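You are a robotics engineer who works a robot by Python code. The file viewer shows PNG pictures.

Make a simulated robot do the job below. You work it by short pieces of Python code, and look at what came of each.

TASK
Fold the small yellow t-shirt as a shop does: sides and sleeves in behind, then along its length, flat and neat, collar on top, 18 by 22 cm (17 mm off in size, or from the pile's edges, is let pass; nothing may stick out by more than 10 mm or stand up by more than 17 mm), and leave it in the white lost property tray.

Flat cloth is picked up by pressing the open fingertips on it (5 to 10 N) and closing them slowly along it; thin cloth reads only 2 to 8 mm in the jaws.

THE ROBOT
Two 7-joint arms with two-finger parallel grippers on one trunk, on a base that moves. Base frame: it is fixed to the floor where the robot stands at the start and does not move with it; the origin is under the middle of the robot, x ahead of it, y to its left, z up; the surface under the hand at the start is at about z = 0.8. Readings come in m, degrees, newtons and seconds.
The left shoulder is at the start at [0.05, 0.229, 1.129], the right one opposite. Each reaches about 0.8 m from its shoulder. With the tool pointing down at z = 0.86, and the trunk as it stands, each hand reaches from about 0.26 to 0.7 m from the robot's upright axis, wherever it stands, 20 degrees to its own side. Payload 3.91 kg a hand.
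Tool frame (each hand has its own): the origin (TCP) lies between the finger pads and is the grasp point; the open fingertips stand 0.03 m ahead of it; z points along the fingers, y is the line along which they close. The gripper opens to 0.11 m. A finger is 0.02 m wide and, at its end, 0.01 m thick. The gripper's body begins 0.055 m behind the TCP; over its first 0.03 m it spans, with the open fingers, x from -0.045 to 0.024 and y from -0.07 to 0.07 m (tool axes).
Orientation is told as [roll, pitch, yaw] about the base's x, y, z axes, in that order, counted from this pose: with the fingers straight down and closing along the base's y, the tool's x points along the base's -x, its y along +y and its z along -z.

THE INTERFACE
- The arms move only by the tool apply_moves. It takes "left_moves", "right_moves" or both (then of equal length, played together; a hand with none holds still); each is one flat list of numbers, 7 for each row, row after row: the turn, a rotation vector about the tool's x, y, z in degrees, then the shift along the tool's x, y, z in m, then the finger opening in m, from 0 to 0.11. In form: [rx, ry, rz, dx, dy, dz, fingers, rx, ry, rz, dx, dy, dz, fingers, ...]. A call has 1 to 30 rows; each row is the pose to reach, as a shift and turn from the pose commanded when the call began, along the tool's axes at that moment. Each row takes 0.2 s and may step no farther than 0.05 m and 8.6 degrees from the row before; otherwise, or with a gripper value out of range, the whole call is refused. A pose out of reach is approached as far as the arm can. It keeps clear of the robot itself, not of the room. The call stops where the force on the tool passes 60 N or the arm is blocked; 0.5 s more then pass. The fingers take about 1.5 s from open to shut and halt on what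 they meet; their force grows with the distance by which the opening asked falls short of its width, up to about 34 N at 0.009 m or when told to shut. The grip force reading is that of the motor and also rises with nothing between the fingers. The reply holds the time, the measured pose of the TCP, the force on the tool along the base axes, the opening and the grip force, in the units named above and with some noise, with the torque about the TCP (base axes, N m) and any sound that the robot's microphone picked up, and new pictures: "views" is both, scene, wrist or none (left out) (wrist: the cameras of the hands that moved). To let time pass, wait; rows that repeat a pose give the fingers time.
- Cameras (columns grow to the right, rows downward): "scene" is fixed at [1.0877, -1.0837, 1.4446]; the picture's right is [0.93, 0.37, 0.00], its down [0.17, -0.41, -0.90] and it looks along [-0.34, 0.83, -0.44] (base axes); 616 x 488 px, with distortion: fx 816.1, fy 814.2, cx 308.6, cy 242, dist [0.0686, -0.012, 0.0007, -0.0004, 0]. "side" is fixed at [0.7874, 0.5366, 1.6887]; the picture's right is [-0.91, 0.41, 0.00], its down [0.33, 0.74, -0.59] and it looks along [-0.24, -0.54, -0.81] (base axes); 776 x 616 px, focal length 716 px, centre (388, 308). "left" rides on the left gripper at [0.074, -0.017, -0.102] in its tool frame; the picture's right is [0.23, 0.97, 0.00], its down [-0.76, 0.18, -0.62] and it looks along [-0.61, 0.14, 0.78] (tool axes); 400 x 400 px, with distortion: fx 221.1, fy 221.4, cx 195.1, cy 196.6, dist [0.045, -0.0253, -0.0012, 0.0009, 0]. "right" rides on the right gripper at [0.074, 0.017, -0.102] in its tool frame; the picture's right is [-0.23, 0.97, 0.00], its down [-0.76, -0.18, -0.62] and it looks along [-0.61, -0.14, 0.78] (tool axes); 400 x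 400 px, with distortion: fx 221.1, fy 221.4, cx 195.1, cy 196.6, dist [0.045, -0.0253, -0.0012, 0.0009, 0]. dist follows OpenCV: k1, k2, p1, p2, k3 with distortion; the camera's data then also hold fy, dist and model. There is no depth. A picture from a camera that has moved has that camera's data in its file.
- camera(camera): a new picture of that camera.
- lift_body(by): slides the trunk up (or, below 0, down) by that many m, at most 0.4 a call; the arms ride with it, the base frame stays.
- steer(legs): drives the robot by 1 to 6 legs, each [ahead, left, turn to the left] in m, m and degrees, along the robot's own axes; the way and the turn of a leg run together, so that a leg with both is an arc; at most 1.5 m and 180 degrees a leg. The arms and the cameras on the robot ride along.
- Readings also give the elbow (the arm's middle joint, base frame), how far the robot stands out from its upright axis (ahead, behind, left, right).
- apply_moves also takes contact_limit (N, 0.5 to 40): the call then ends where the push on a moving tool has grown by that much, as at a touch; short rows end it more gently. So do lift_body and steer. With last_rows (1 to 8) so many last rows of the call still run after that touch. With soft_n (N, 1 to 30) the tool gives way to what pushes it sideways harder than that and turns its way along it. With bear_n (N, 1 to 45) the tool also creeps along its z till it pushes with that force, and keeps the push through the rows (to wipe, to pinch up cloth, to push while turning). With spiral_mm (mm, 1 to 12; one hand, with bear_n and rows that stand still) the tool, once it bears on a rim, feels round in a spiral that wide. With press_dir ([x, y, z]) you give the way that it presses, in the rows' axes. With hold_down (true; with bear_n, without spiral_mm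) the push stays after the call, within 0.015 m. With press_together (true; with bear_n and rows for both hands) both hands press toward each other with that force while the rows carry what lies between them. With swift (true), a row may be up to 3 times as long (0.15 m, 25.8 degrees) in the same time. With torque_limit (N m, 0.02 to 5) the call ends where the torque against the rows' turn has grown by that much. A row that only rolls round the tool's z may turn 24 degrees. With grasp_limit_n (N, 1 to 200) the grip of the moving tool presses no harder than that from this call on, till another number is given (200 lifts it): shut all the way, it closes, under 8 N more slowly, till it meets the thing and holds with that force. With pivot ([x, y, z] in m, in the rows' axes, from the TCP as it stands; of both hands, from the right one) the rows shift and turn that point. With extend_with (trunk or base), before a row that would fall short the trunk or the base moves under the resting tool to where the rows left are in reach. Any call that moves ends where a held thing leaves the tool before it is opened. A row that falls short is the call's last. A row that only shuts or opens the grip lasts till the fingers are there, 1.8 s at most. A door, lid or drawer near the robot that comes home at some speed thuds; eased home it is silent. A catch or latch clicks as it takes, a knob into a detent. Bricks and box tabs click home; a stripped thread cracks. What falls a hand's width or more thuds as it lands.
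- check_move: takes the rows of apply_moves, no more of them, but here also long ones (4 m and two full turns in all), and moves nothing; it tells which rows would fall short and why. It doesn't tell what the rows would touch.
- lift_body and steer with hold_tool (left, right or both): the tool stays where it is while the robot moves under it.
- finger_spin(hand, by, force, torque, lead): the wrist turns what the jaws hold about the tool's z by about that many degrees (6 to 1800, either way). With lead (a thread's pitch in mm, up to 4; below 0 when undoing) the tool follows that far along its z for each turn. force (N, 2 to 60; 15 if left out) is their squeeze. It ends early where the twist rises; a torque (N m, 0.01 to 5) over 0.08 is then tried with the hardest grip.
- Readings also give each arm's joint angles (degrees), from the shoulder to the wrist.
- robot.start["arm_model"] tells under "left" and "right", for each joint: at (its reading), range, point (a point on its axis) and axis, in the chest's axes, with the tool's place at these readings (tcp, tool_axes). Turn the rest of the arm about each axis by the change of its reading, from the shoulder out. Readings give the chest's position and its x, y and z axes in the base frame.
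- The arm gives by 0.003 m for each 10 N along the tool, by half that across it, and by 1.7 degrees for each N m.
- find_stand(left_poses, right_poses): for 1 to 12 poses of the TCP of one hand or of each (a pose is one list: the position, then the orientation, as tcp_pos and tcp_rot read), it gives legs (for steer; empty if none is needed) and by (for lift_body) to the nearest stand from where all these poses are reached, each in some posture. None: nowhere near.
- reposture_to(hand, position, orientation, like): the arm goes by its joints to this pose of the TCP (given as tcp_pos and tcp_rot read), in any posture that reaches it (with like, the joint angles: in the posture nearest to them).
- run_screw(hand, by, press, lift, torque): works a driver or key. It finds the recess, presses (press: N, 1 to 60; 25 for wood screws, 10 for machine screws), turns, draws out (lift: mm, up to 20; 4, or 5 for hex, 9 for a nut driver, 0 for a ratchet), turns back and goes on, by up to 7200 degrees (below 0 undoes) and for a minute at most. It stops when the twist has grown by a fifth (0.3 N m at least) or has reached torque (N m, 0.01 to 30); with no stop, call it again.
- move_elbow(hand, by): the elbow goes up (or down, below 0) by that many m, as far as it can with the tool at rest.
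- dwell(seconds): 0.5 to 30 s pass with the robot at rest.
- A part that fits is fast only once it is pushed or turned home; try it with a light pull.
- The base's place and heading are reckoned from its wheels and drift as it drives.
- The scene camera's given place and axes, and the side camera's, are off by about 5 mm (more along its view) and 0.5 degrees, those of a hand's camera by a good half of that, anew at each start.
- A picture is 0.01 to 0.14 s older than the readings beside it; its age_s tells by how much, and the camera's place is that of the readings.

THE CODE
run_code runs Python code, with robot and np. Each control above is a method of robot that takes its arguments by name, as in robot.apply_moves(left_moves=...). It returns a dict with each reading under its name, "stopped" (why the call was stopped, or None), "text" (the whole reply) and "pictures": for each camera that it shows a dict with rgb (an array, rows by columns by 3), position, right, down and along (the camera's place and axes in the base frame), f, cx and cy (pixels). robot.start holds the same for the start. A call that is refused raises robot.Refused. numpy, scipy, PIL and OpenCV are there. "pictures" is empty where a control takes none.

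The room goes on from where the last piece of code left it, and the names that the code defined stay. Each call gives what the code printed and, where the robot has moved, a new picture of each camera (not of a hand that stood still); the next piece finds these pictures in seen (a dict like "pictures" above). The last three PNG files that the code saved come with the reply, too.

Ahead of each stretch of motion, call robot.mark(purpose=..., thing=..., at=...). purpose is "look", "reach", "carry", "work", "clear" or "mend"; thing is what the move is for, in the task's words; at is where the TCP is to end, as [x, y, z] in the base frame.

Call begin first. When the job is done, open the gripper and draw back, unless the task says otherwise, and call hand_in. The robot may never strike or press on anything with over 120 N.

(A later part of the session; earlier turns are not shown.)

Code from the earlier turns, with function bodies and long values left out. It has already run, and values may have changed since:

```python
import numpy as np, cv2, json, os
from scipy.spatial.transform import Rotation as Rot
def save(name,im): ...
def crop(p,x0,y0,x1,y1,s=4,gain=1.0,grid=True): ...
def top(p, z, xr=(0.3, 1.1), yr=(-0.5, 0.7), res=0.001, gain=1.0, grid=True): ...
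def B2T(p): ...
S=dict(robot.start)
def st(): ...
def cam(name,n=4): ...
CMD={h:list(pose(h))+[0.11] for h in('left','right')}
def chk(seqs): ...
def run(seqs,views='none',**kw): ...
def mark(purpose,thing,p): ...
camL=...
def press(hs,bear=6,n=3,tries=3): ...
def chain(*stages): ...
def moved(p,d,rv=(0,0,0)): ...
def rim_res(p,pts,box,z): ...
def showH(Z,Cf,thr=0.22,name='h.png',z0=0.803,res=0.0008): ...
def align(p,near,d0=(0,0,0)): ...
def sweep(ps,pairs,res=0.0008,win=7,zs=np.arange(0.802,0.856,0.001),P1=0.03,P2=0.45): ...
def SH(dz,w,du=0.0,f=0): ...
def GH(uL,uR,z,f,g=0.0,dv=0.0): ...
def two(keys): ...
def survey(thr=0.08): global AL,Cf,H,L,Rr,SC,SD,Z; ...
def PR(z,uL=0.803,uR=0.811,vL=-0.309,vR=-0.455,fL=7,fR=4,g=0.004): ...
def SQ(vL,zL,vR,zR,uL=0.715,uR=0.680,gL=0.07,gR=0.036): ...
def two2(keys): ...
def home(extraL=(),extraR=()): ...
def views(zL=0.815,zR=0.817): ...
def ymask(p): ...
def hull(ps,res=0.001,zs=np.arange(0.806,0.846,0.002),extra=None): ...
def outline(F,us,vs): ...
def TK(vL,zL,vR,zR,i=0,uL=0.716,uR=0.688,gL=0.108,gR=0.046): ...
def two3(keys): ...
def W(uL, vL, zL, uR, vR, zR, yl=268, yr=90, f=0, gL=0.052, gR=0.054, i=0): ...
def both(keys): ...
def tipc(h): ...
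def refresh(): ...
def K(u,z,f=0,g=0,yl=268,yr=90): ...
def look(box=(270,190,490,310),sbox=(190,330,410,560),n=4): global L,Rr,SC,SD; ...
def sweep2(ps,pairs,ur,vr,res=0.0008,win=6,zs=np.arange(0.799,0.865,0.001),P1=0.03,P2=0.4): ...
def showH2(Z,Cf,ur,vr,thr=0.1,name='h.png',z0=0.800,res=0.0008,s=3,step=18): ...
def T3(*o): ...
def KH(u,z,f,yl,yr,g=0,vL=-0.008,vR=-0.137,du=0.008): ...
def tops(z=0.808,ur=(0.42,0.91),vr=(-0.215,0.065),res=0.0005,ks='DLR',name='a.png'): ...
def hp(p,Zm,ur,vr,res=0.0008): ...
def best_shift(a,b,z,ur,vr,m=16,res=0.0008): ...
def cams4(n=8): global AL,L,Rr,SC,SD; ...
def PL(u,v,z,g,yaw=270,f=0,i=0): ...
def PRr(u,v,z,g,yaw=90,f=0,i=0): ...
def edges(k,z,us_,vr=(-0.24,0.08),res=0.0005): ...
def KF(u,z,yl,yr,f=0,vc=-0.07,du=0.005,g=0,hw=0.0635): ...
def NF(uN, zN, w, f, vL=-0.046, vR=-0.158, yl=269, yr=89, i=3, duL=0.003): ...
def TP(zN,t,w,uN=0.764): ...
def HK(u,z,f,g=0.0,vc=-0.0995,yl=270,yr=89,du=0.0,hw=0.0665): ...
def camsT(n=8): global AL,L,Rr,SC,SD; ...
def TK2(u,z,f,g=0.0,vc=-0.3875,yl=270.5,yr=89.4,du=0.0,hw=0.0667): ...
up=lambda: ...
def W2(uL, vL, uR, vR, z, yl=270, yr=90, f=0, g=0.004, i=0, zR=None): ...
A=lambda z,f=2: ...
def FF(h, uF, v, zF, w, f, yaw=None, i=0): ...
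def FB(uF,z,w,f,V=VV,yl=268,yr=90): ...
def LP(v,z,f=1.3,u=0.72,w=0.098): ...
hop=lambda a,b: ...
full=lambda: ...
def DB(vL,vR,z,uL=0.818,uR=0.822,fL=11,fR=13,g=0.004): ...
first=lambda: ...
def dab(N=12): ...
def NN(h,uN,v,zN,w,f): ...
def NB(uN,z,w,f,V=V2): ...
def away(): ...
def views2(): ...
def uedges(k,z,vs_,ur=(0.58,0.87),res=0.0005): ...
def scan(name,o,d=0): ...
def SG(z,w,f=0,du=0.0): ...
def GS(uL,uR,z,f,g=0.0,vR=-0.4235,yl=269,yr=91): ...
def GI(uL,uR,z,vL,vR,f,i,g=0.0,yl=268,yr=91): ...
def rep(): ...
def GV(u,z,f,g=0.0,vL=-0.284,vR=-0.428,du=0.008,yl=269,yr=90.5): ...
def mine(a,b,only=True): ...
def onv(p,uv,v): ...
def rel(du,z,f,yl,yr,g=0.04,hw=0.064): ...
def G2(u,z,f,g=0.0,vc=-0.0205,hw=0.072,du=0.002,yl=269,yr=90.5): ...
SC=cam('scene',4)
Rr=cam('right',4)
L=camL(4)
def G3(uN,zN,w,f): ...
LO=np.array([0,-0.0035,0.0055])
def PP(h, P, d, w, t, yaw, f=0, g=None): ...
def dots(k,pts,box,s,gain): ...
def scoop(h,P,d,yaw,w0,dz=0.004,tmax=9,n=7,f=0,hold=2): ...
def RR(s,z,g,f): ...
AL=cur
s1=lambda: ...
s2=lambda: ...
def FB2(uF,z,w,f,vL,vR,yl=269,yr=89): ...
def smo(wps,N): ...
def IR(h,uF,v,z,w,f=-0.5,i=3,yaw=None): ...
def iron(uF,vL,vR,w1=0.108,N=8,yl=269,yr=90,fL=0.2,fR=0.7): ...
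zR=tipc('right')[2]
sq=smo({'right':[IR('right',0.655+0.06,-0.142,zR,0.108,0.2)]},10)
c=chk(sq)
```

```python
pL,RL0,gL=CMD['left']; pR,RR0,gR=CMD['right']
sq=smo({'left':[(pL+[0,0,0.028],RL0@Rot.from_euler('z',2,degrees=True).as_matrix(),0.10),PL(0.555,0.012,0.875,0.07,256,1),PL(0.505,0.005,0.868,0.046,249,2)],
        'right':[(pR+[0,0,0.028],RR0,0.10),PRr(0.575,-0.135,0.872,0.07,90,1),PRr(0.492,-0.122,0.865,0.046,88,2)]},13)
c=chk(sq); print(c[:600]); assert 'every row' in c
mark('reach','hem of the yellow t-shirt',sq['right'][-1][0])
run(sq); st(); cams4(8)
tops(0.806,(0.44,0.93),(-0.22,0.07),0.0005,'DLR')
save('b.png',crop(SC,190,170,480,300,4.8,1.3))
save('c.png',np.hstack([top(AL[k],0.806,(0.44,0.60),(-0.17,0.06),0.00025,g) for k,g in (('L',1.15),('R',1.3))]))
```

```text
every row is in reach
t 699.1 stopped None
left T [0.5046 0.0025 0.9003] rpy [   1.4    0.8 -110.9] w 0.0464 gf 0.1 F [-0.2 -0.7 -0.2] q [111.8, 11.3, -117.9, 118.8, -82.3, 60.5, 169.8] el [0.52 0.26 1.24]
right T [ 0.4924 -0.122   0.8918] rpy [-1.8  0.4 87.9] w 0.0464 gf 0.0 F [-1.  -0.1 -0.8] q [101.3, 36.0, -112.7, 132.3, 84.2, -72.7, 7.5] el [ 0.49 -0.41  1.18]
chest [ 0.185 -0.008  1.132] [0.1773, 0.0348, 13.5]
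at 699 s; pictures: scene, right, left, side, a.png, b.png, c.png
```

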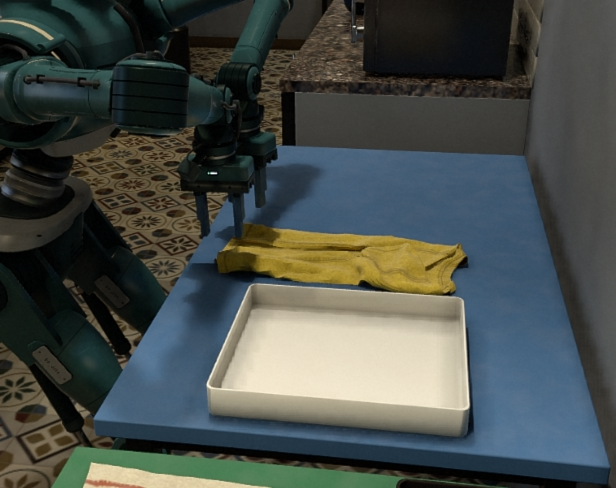

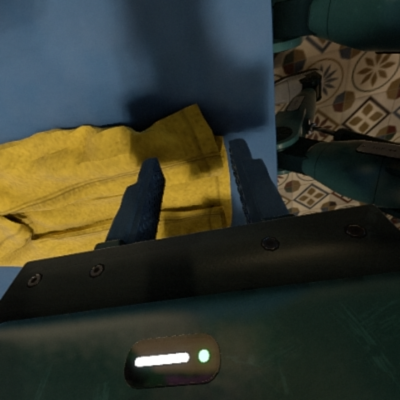

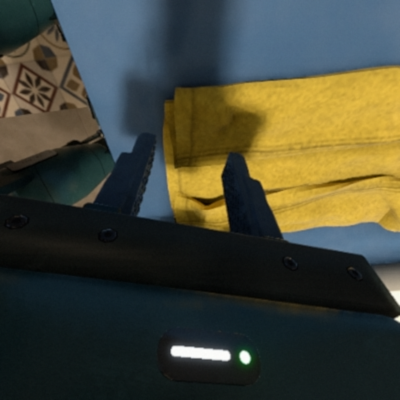

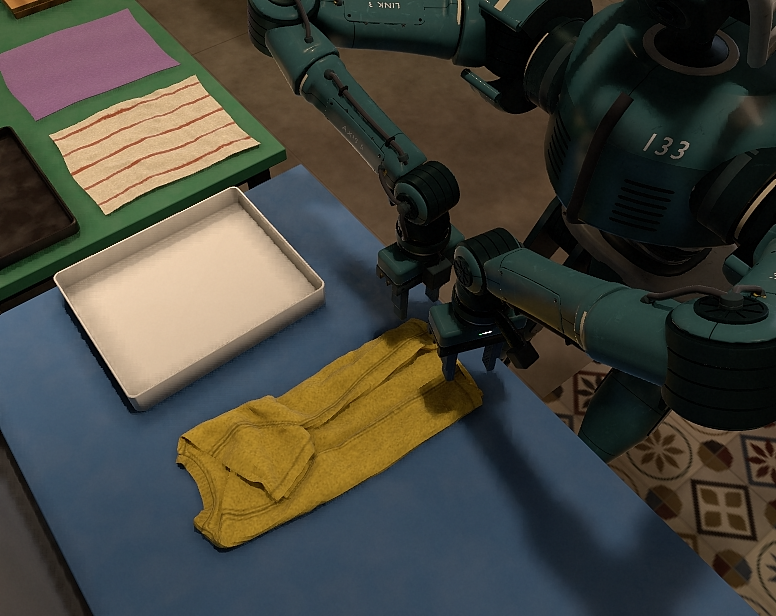

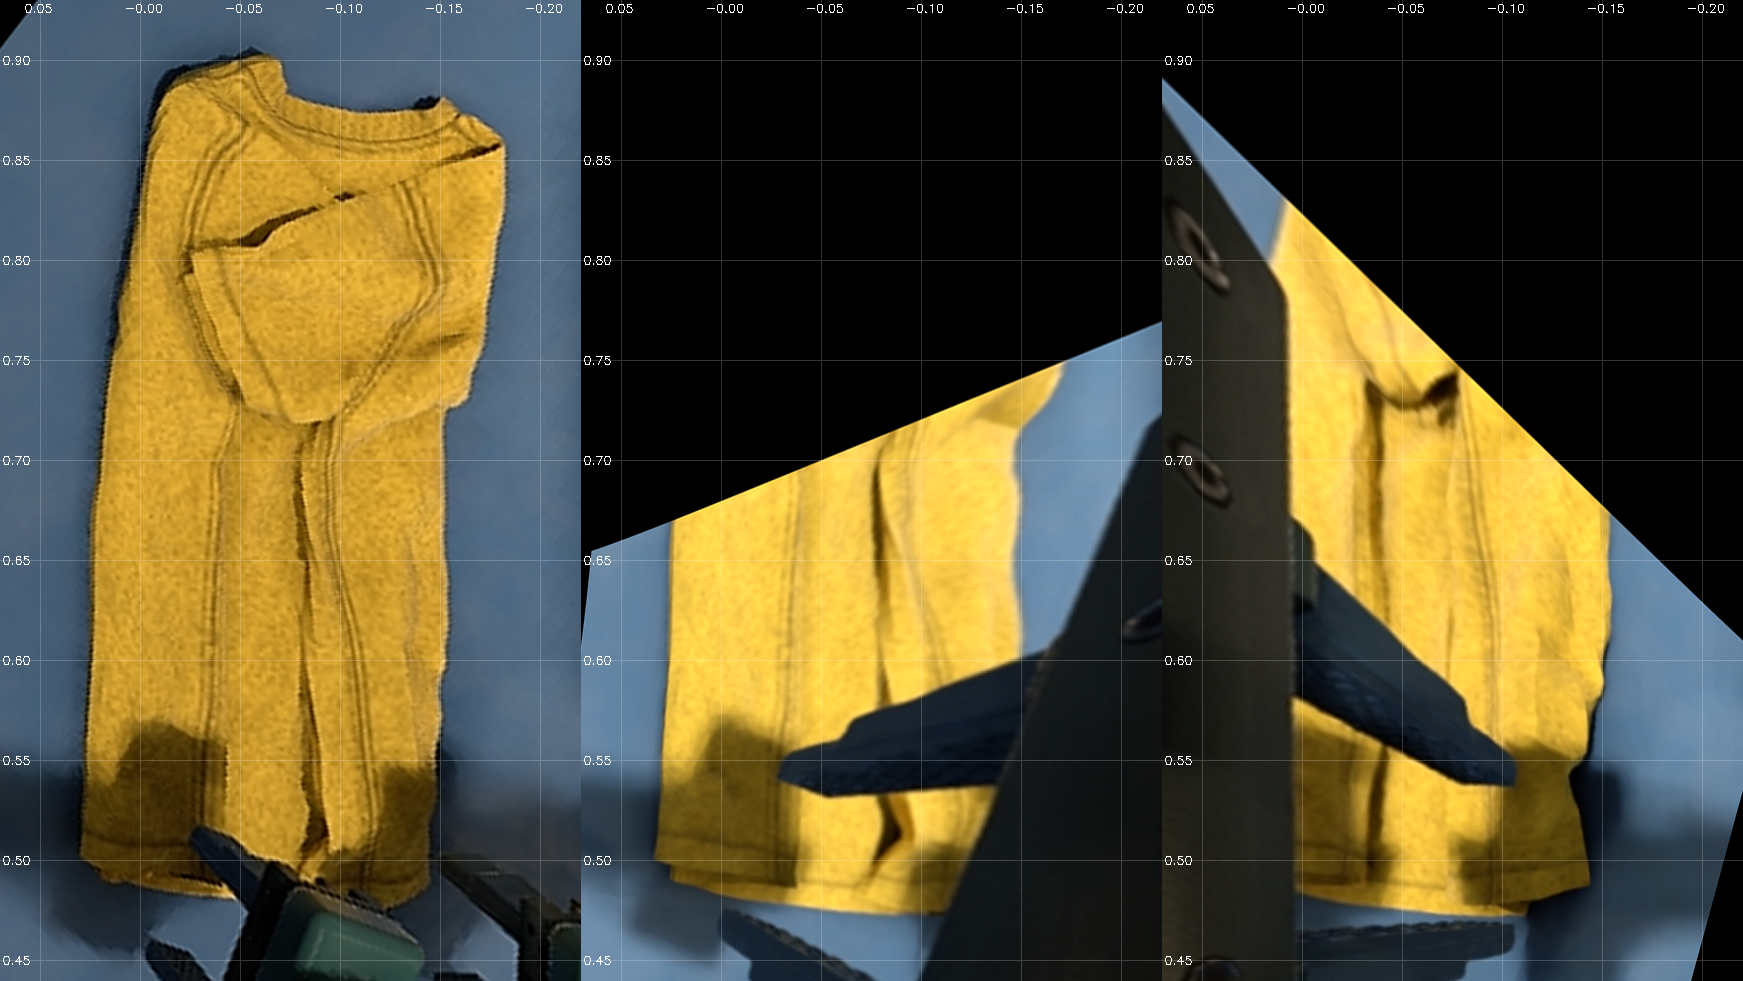

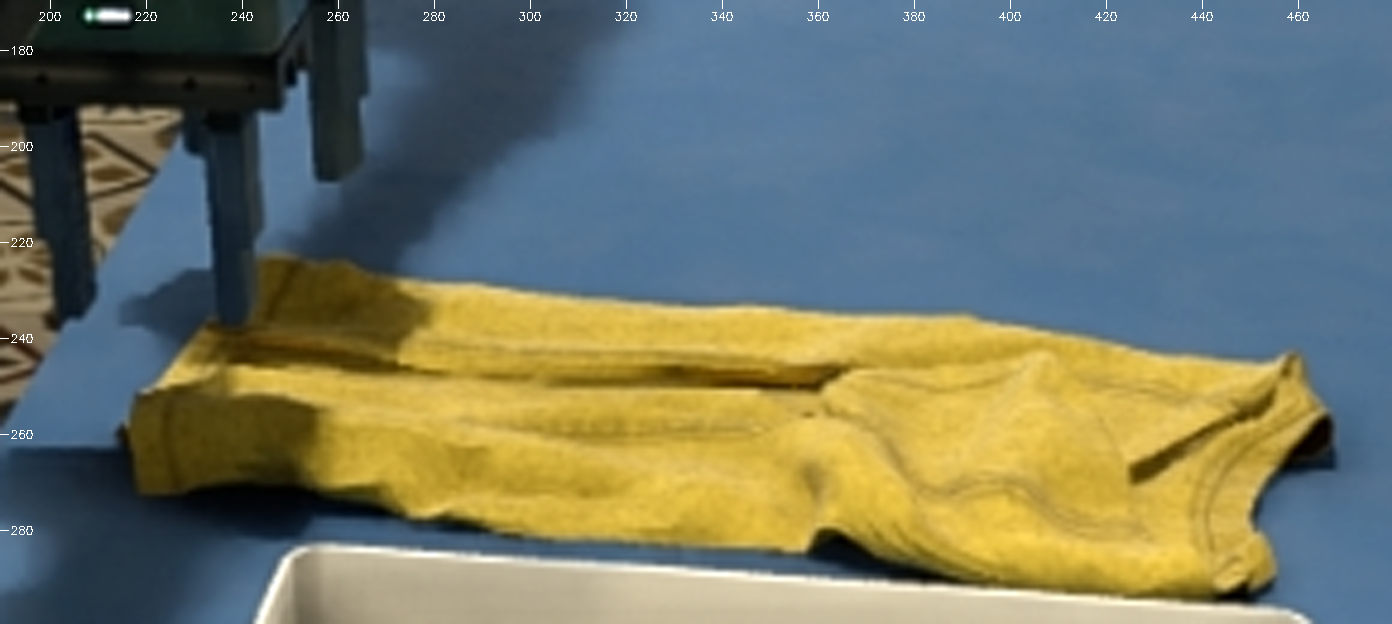

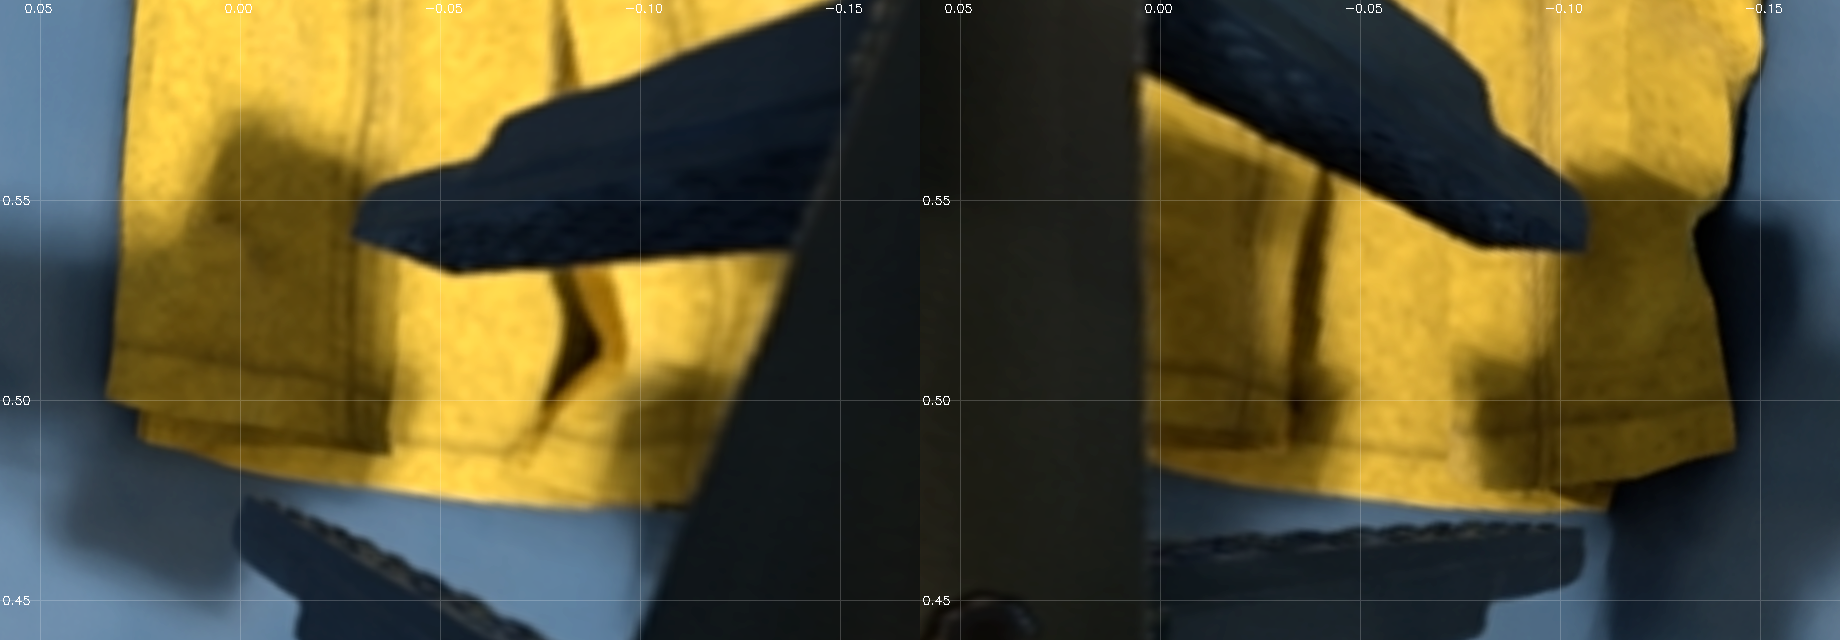

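```python
PLh=np.array([0.521,0.005,0.807]); PRh=np.array([0.511,-0.110,0.807]); yl=246; wL=0.045; wR=0.047
def mk(z,zR=None):
    return PP('left',[PLh[0],PLh[1],z],yl-90,wL,4,yl),PP('right',[PRh[0],PRh[1],z],178,wR,4,88)
sq=smo(both([mk(0.83),mk(0.808)]),8)
rows={'left':scoop('left',[PLh[0],PLh[1],0.803],yl-90,yl,wL,dz=0.003,tmax=6),'right':scoop('right',[PRh[0],PRh[1],0.803],178,88,wR,dz=0.003,tmax=6)}
c=chk({h:sq[h]+rows[h] for h in sq}); print(c[:600]); assert 'every row' in c
mark('reach','hem of the yellow t-shirt',rows['right'][-1][0])
run(sq); press(['left','right'],5,3); st()
L1=camL(4); R1=cam('right',4)
zL=tipc('left')[2]-0.0055+0.0015; zR=tipc('right')[2]+0.0015; print(zL,zR,{h:B2T(S[h+'_torque']).round(3) for h in CMD})
save('a.png',np.hstack([crop(L1,90,40,330,240,3.6,1.3),crop(R1,60,40,300,240,3.6,1.5)]))
```

```text
every row is in reach
press {'left': (np.float64(0.8359), array([-0.6,  0.2,  5. ])), 'right': (np.float64(0.8306), array([-1.7, -0.6,  4.5]))}
t 702.1 stopped None
left T [0.4979 0.0121 0.8359] rpy [   3.8    0.2 -114. ] w 0.0464 gf 0.1 F [-0.6  0.2  5. ] q [95.8, 15.4, -116.7, 119.9, -102.1, 65.1, 172.9] el [0.54 0.28 1.15]
right T [ 0.4869 -0.1096  0.8306] rpy [-3.9  0.1 88. ] w 0.0464 gf 0.0 F [-1.7 -0.6  4.5] q [93.1, 31.2, -118.0, 129.9, 70.5, -69.3, 14.1] el [ 0.51 -0.38  1.14]
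chest [ 0.184 -0.008  1.13 ] [0.1773, 0.0348, 13.5]
0.8019661383196786 0.8021695172217218 {'left': array([ 0.076, -0.111,  0.03 ]), 'right': array([ 0.003, -0.238,  0.   ])}
at 702 s; pictures: scene, right, left, side, a.png
```

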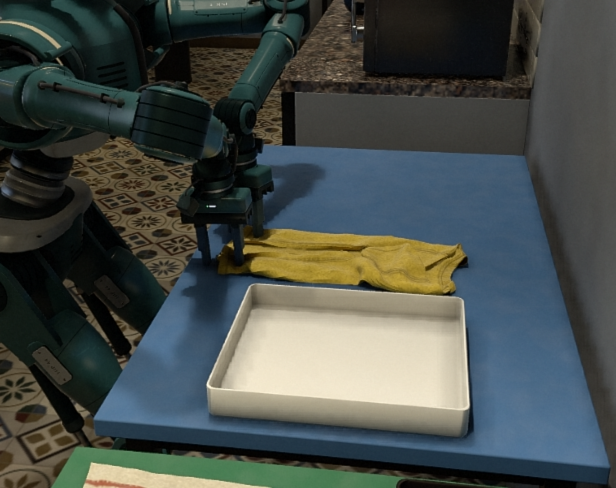

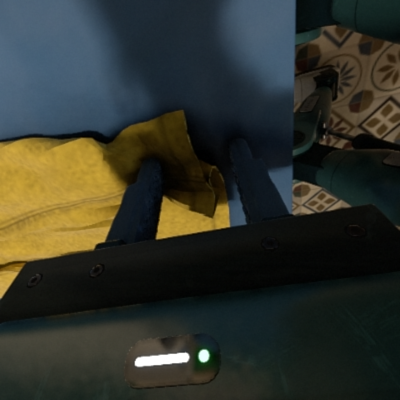

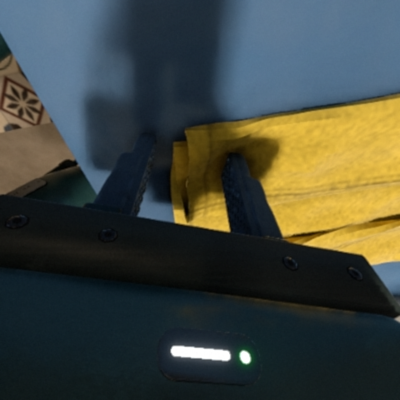

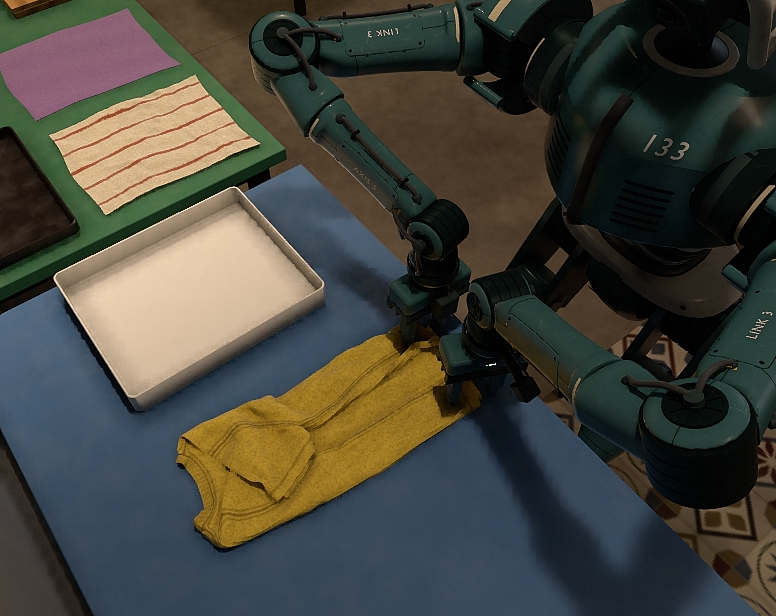

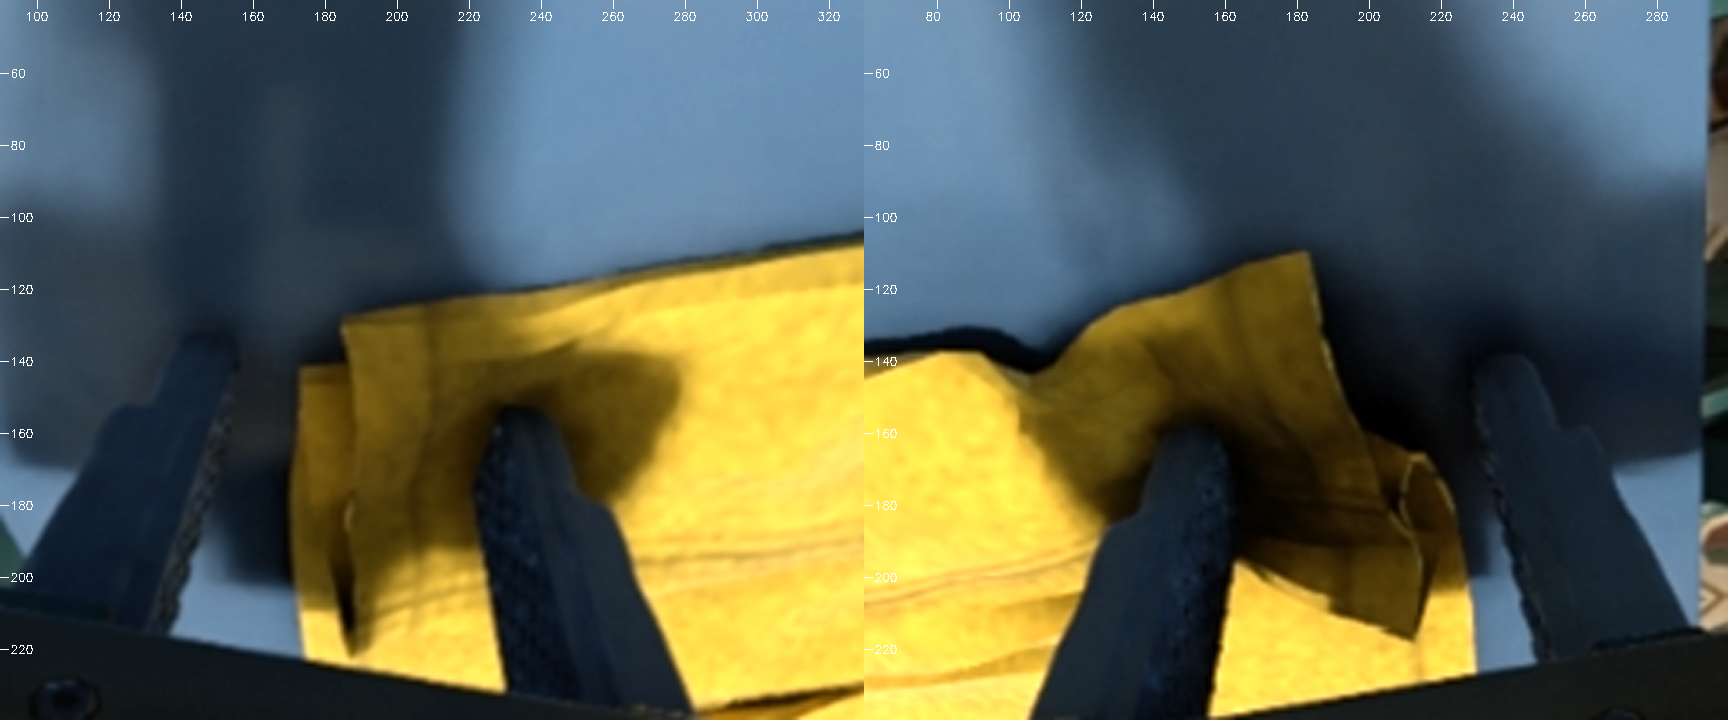

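```python
rows={'left':scoop('left',[PLh[0],PLh[1],zL],yl-90,yl,wL,dz=0.0034,tmax=7),'right':scoop('right',[PRh[0],PRh[1],zR],178,88,wR,dz=0.0036,tmax=7)}
run(rows,bear_n=5); st()
for h in CMD: CMD[h][2]=0.0
L1=camL(4); R1=cam('right',4)
def HH(u,z,yl,yr,f=0,vc=-0.0525,du=0.008,g=0.0,hw=0.0575,i=0): return PL(u+du/2,vc+hw,z,g,yl,f,i),PRr(u-du/2,vc-hw,z,g,yr,f,i)
sq=smo(both([HH(0.513,0.82,246,88,3,du=0.009),HH(0.498,0.85,246,88,0,-0.054,0.006),HH(0.485,0.885,247,88,-3,-0.056,0.003)]),9)
c=chk(sq); print(c[:600]); assert 'every row' in c
mark('work','yellow t-shirt, fold along its length',sq['right'][-1][0])
run(sq); st(); cams4(8)
save('a.png',np.vstack([np.hstack([crop(L1,90,60,330,240,3.4,1.3),crop(R1,60,60,300,240,3.4,1.5)]),np.hstack([crop(L,90,60,330,240,3.4,1.2),crop(Rr,60,60,300,240,3.4,1.3)])]))
save('b.png',crop(SC,170,150,480,300,4.5,1.3))
tops(0.806,(0.44,0.93),(-0.22,0.07),0.0005,'DLR','c.png')
```

```text
t 704.3 stopped None
left T [0.5167 0.0037 0.8375] rpy [   6.5   -0.2 -113.7] w 0.0039 gf 31.2 F [-0.9 -0.7  2.7] q [94.6, 15.7, -115.0, 117.6, -104.3, 65.6, 171.8] el [0.54 0.29 1.15]
right T [ 0.5053 -0.1096  0.8322] rpy [-6.6  0.1 87.9] w 0.0039 gf 25.1 F [-2.3  0.3  5.2] q [93.6, 31.2, -117.8, 128.2, 68.9, -69.4, 13.5] el [ 0.51 -0.38  1.14]
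chest [ 0.184 -0.008  1.13 ] [0.1773, 0.0348, 13.5]
every row is in reach
t 707.2 stopped None
left T [ 0.4876 -0.0017  0.9186] rpy [  -2.6   -1.4 -113.1] w 0.0035 gf 30.7 F [ 0.  -0.8 -0.4] q [100.9, 16.4, -104.4, 119.1, -83.3, 74.4, 167.3] el [0.53 0.29 1.18]
right T [ 0.4844 -0.1136  0.9129] rpy [ 2.9  0.5 88.1] w 0.0039 gf 24.6 F [-0.9  0.2 -0.6] q [102.4, 35.2, -108.9, 130.7, 93.2, -74.9, 4.7] el [ 0.49 -0.4   1.18]
chest [ 0.184 -0.008  1.132] [0.1773, 0.0348, 13.5]
at 707 s; pictures: scene, right, left, side, a.png, b.png, c.png
```

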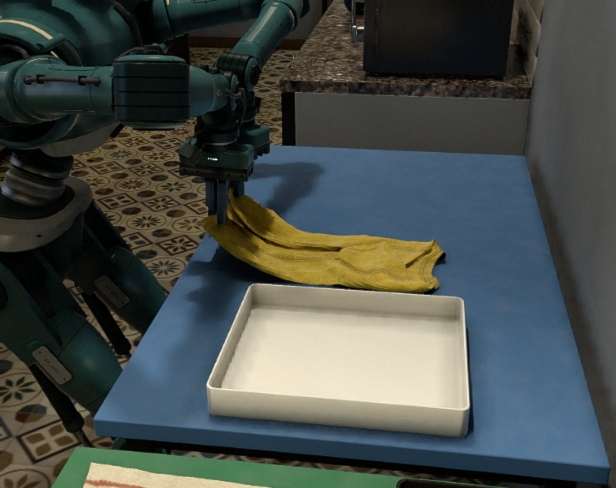

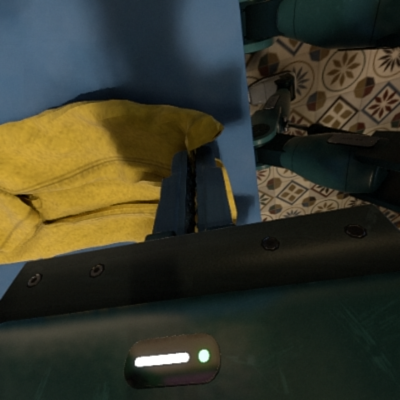

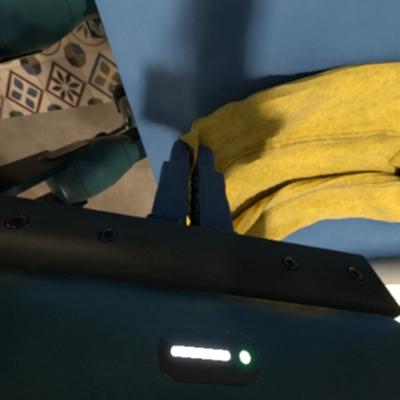

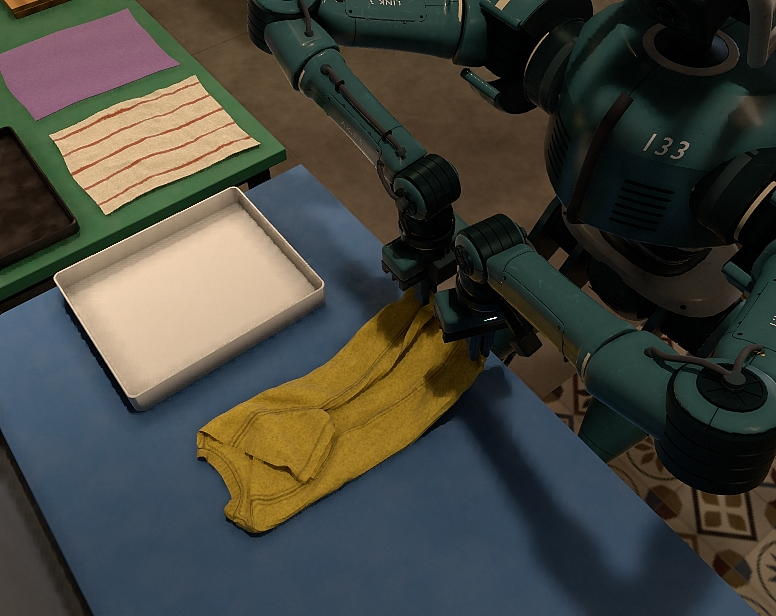

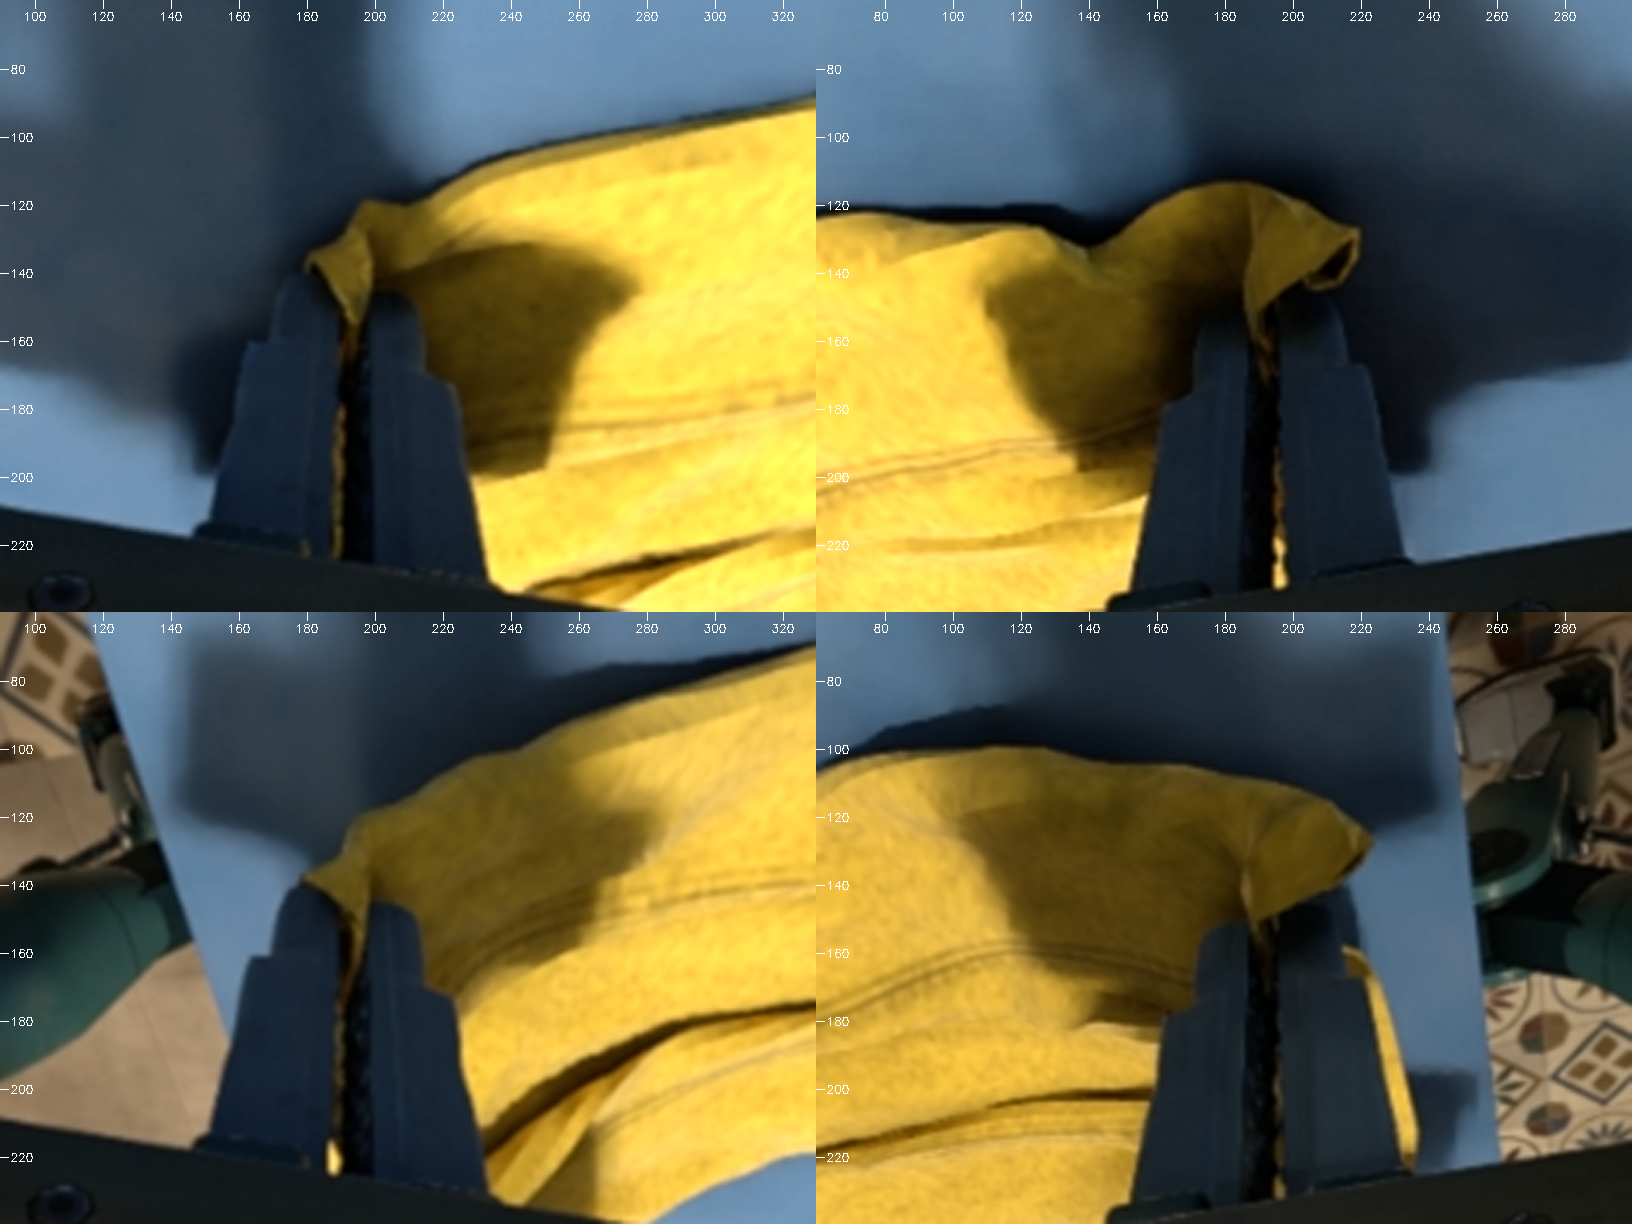

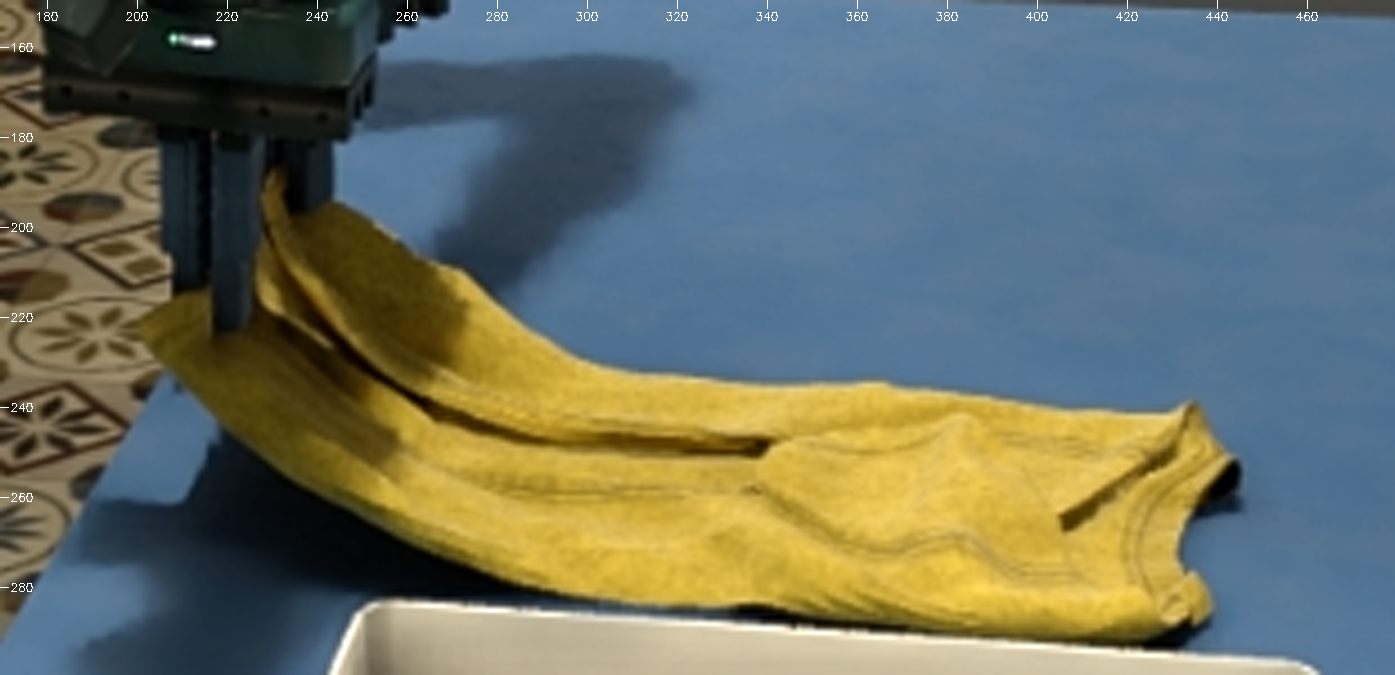

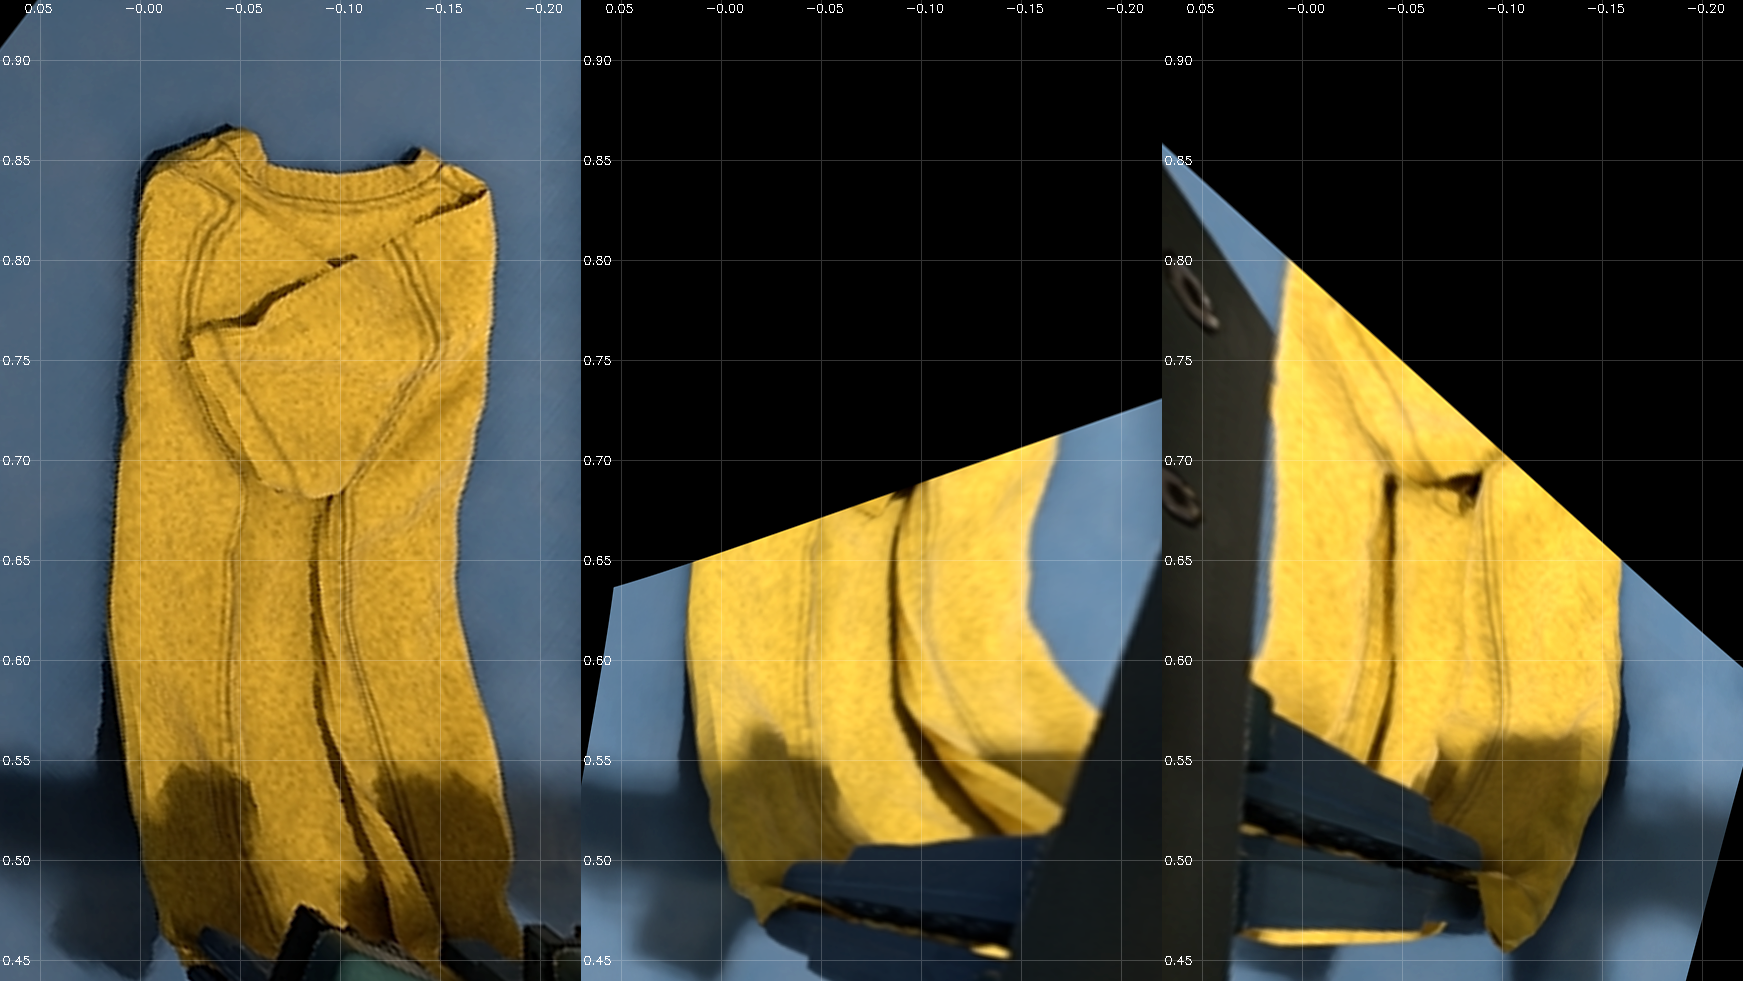

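```python
sq=smo(both([HH(0.482,0.925,248,88,-4,-0.066,0.002),HH(0.483,0.968,250,88,-4,-0.076,0.002)]),9)
c=chk(sq); print(c[:600]); assert 'every row' in c
mark('work','yellow t-shirt, fold along its length',sq['right'][-1][0])
run(sq); st(); cams4(8)
save('b.png',crop(SC,170,110,450,300,4.8,1.3))
tops(0.806,(0.48,0.86),(-0.21,0.05),0.00043,'DLR','c.png')
print(uedges('D',0.806,[0.0,-0.02,-0.04,-0.06,-0.08,-0.10,-0.12,-0.14,-0.16],(0.6,0.9)))
print(edges('D',0.806,np.arange(0.62,0.80,0.02),(-0.21,0.05)))
```

```text
every row is in reach
t 709.5 stopped None
left T [ 0.4851 -0.0217  1.0018] rpy [  -3.5   -1.5 -110.1] w 0.0035 gf 29.6 F [-0.2 -0.8 -0.3] q [108.1, 14.3, -94.8, 115.0, -70.5, 81.7, 168.5] el [0.53 0.28 1.23]
right T [ 0.4832 -0.1333  0.996 ] rpy [ 3.9  0.5 87.9] w 0.0039 gf 24.3 F [-0.7  0.2 -0.8] q [111.9, 41.4, -100.8, 131.3, 108.9, -83.0, -1.4] el [ 0.46 -0.43  1.22]
chest [ 0.184 -0.008  1.132] [0.1773, 0.0348, 13.5]
[(0.0, 0.6, 0.776, 0.176), (-0.02, 0.6, 0.798, 0.198), (-0.04, 0.6, 0.807, 0.207), (-0.06, 0.6, 0.793, 0.193), (-0.08, 0.6, 0.79, 0.19), (-0.1, 0.6, 0.791, 0.191), (-0.12, 0.6, 0.796, 0.196), (-0.14, 0.6, 0.804, 0.204), (-0.16, 0.6, 0.796, 0.196)]
[(0.62, 0.002, -0.175, 0.178), (0.64, 0.002, -0.175, 0.178), (0.66, 0.002, -0.173, 0.175), (0.68, 0.002, -0.176, 0.178), (0.7, 0.002, -0.177, 0.179), (0.72, 0.001, -0.178, 0.179), (0.74, 0.001, -0.177, 0.178), (0.76, 0.001, -0.176, 0.177), (0.78, -0.001, -0.173, 0.172), (0.8, -0.023, -0.148, 0.125)]
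at 710 s; pictures: scene, right, left, side, b.png, c.png
```

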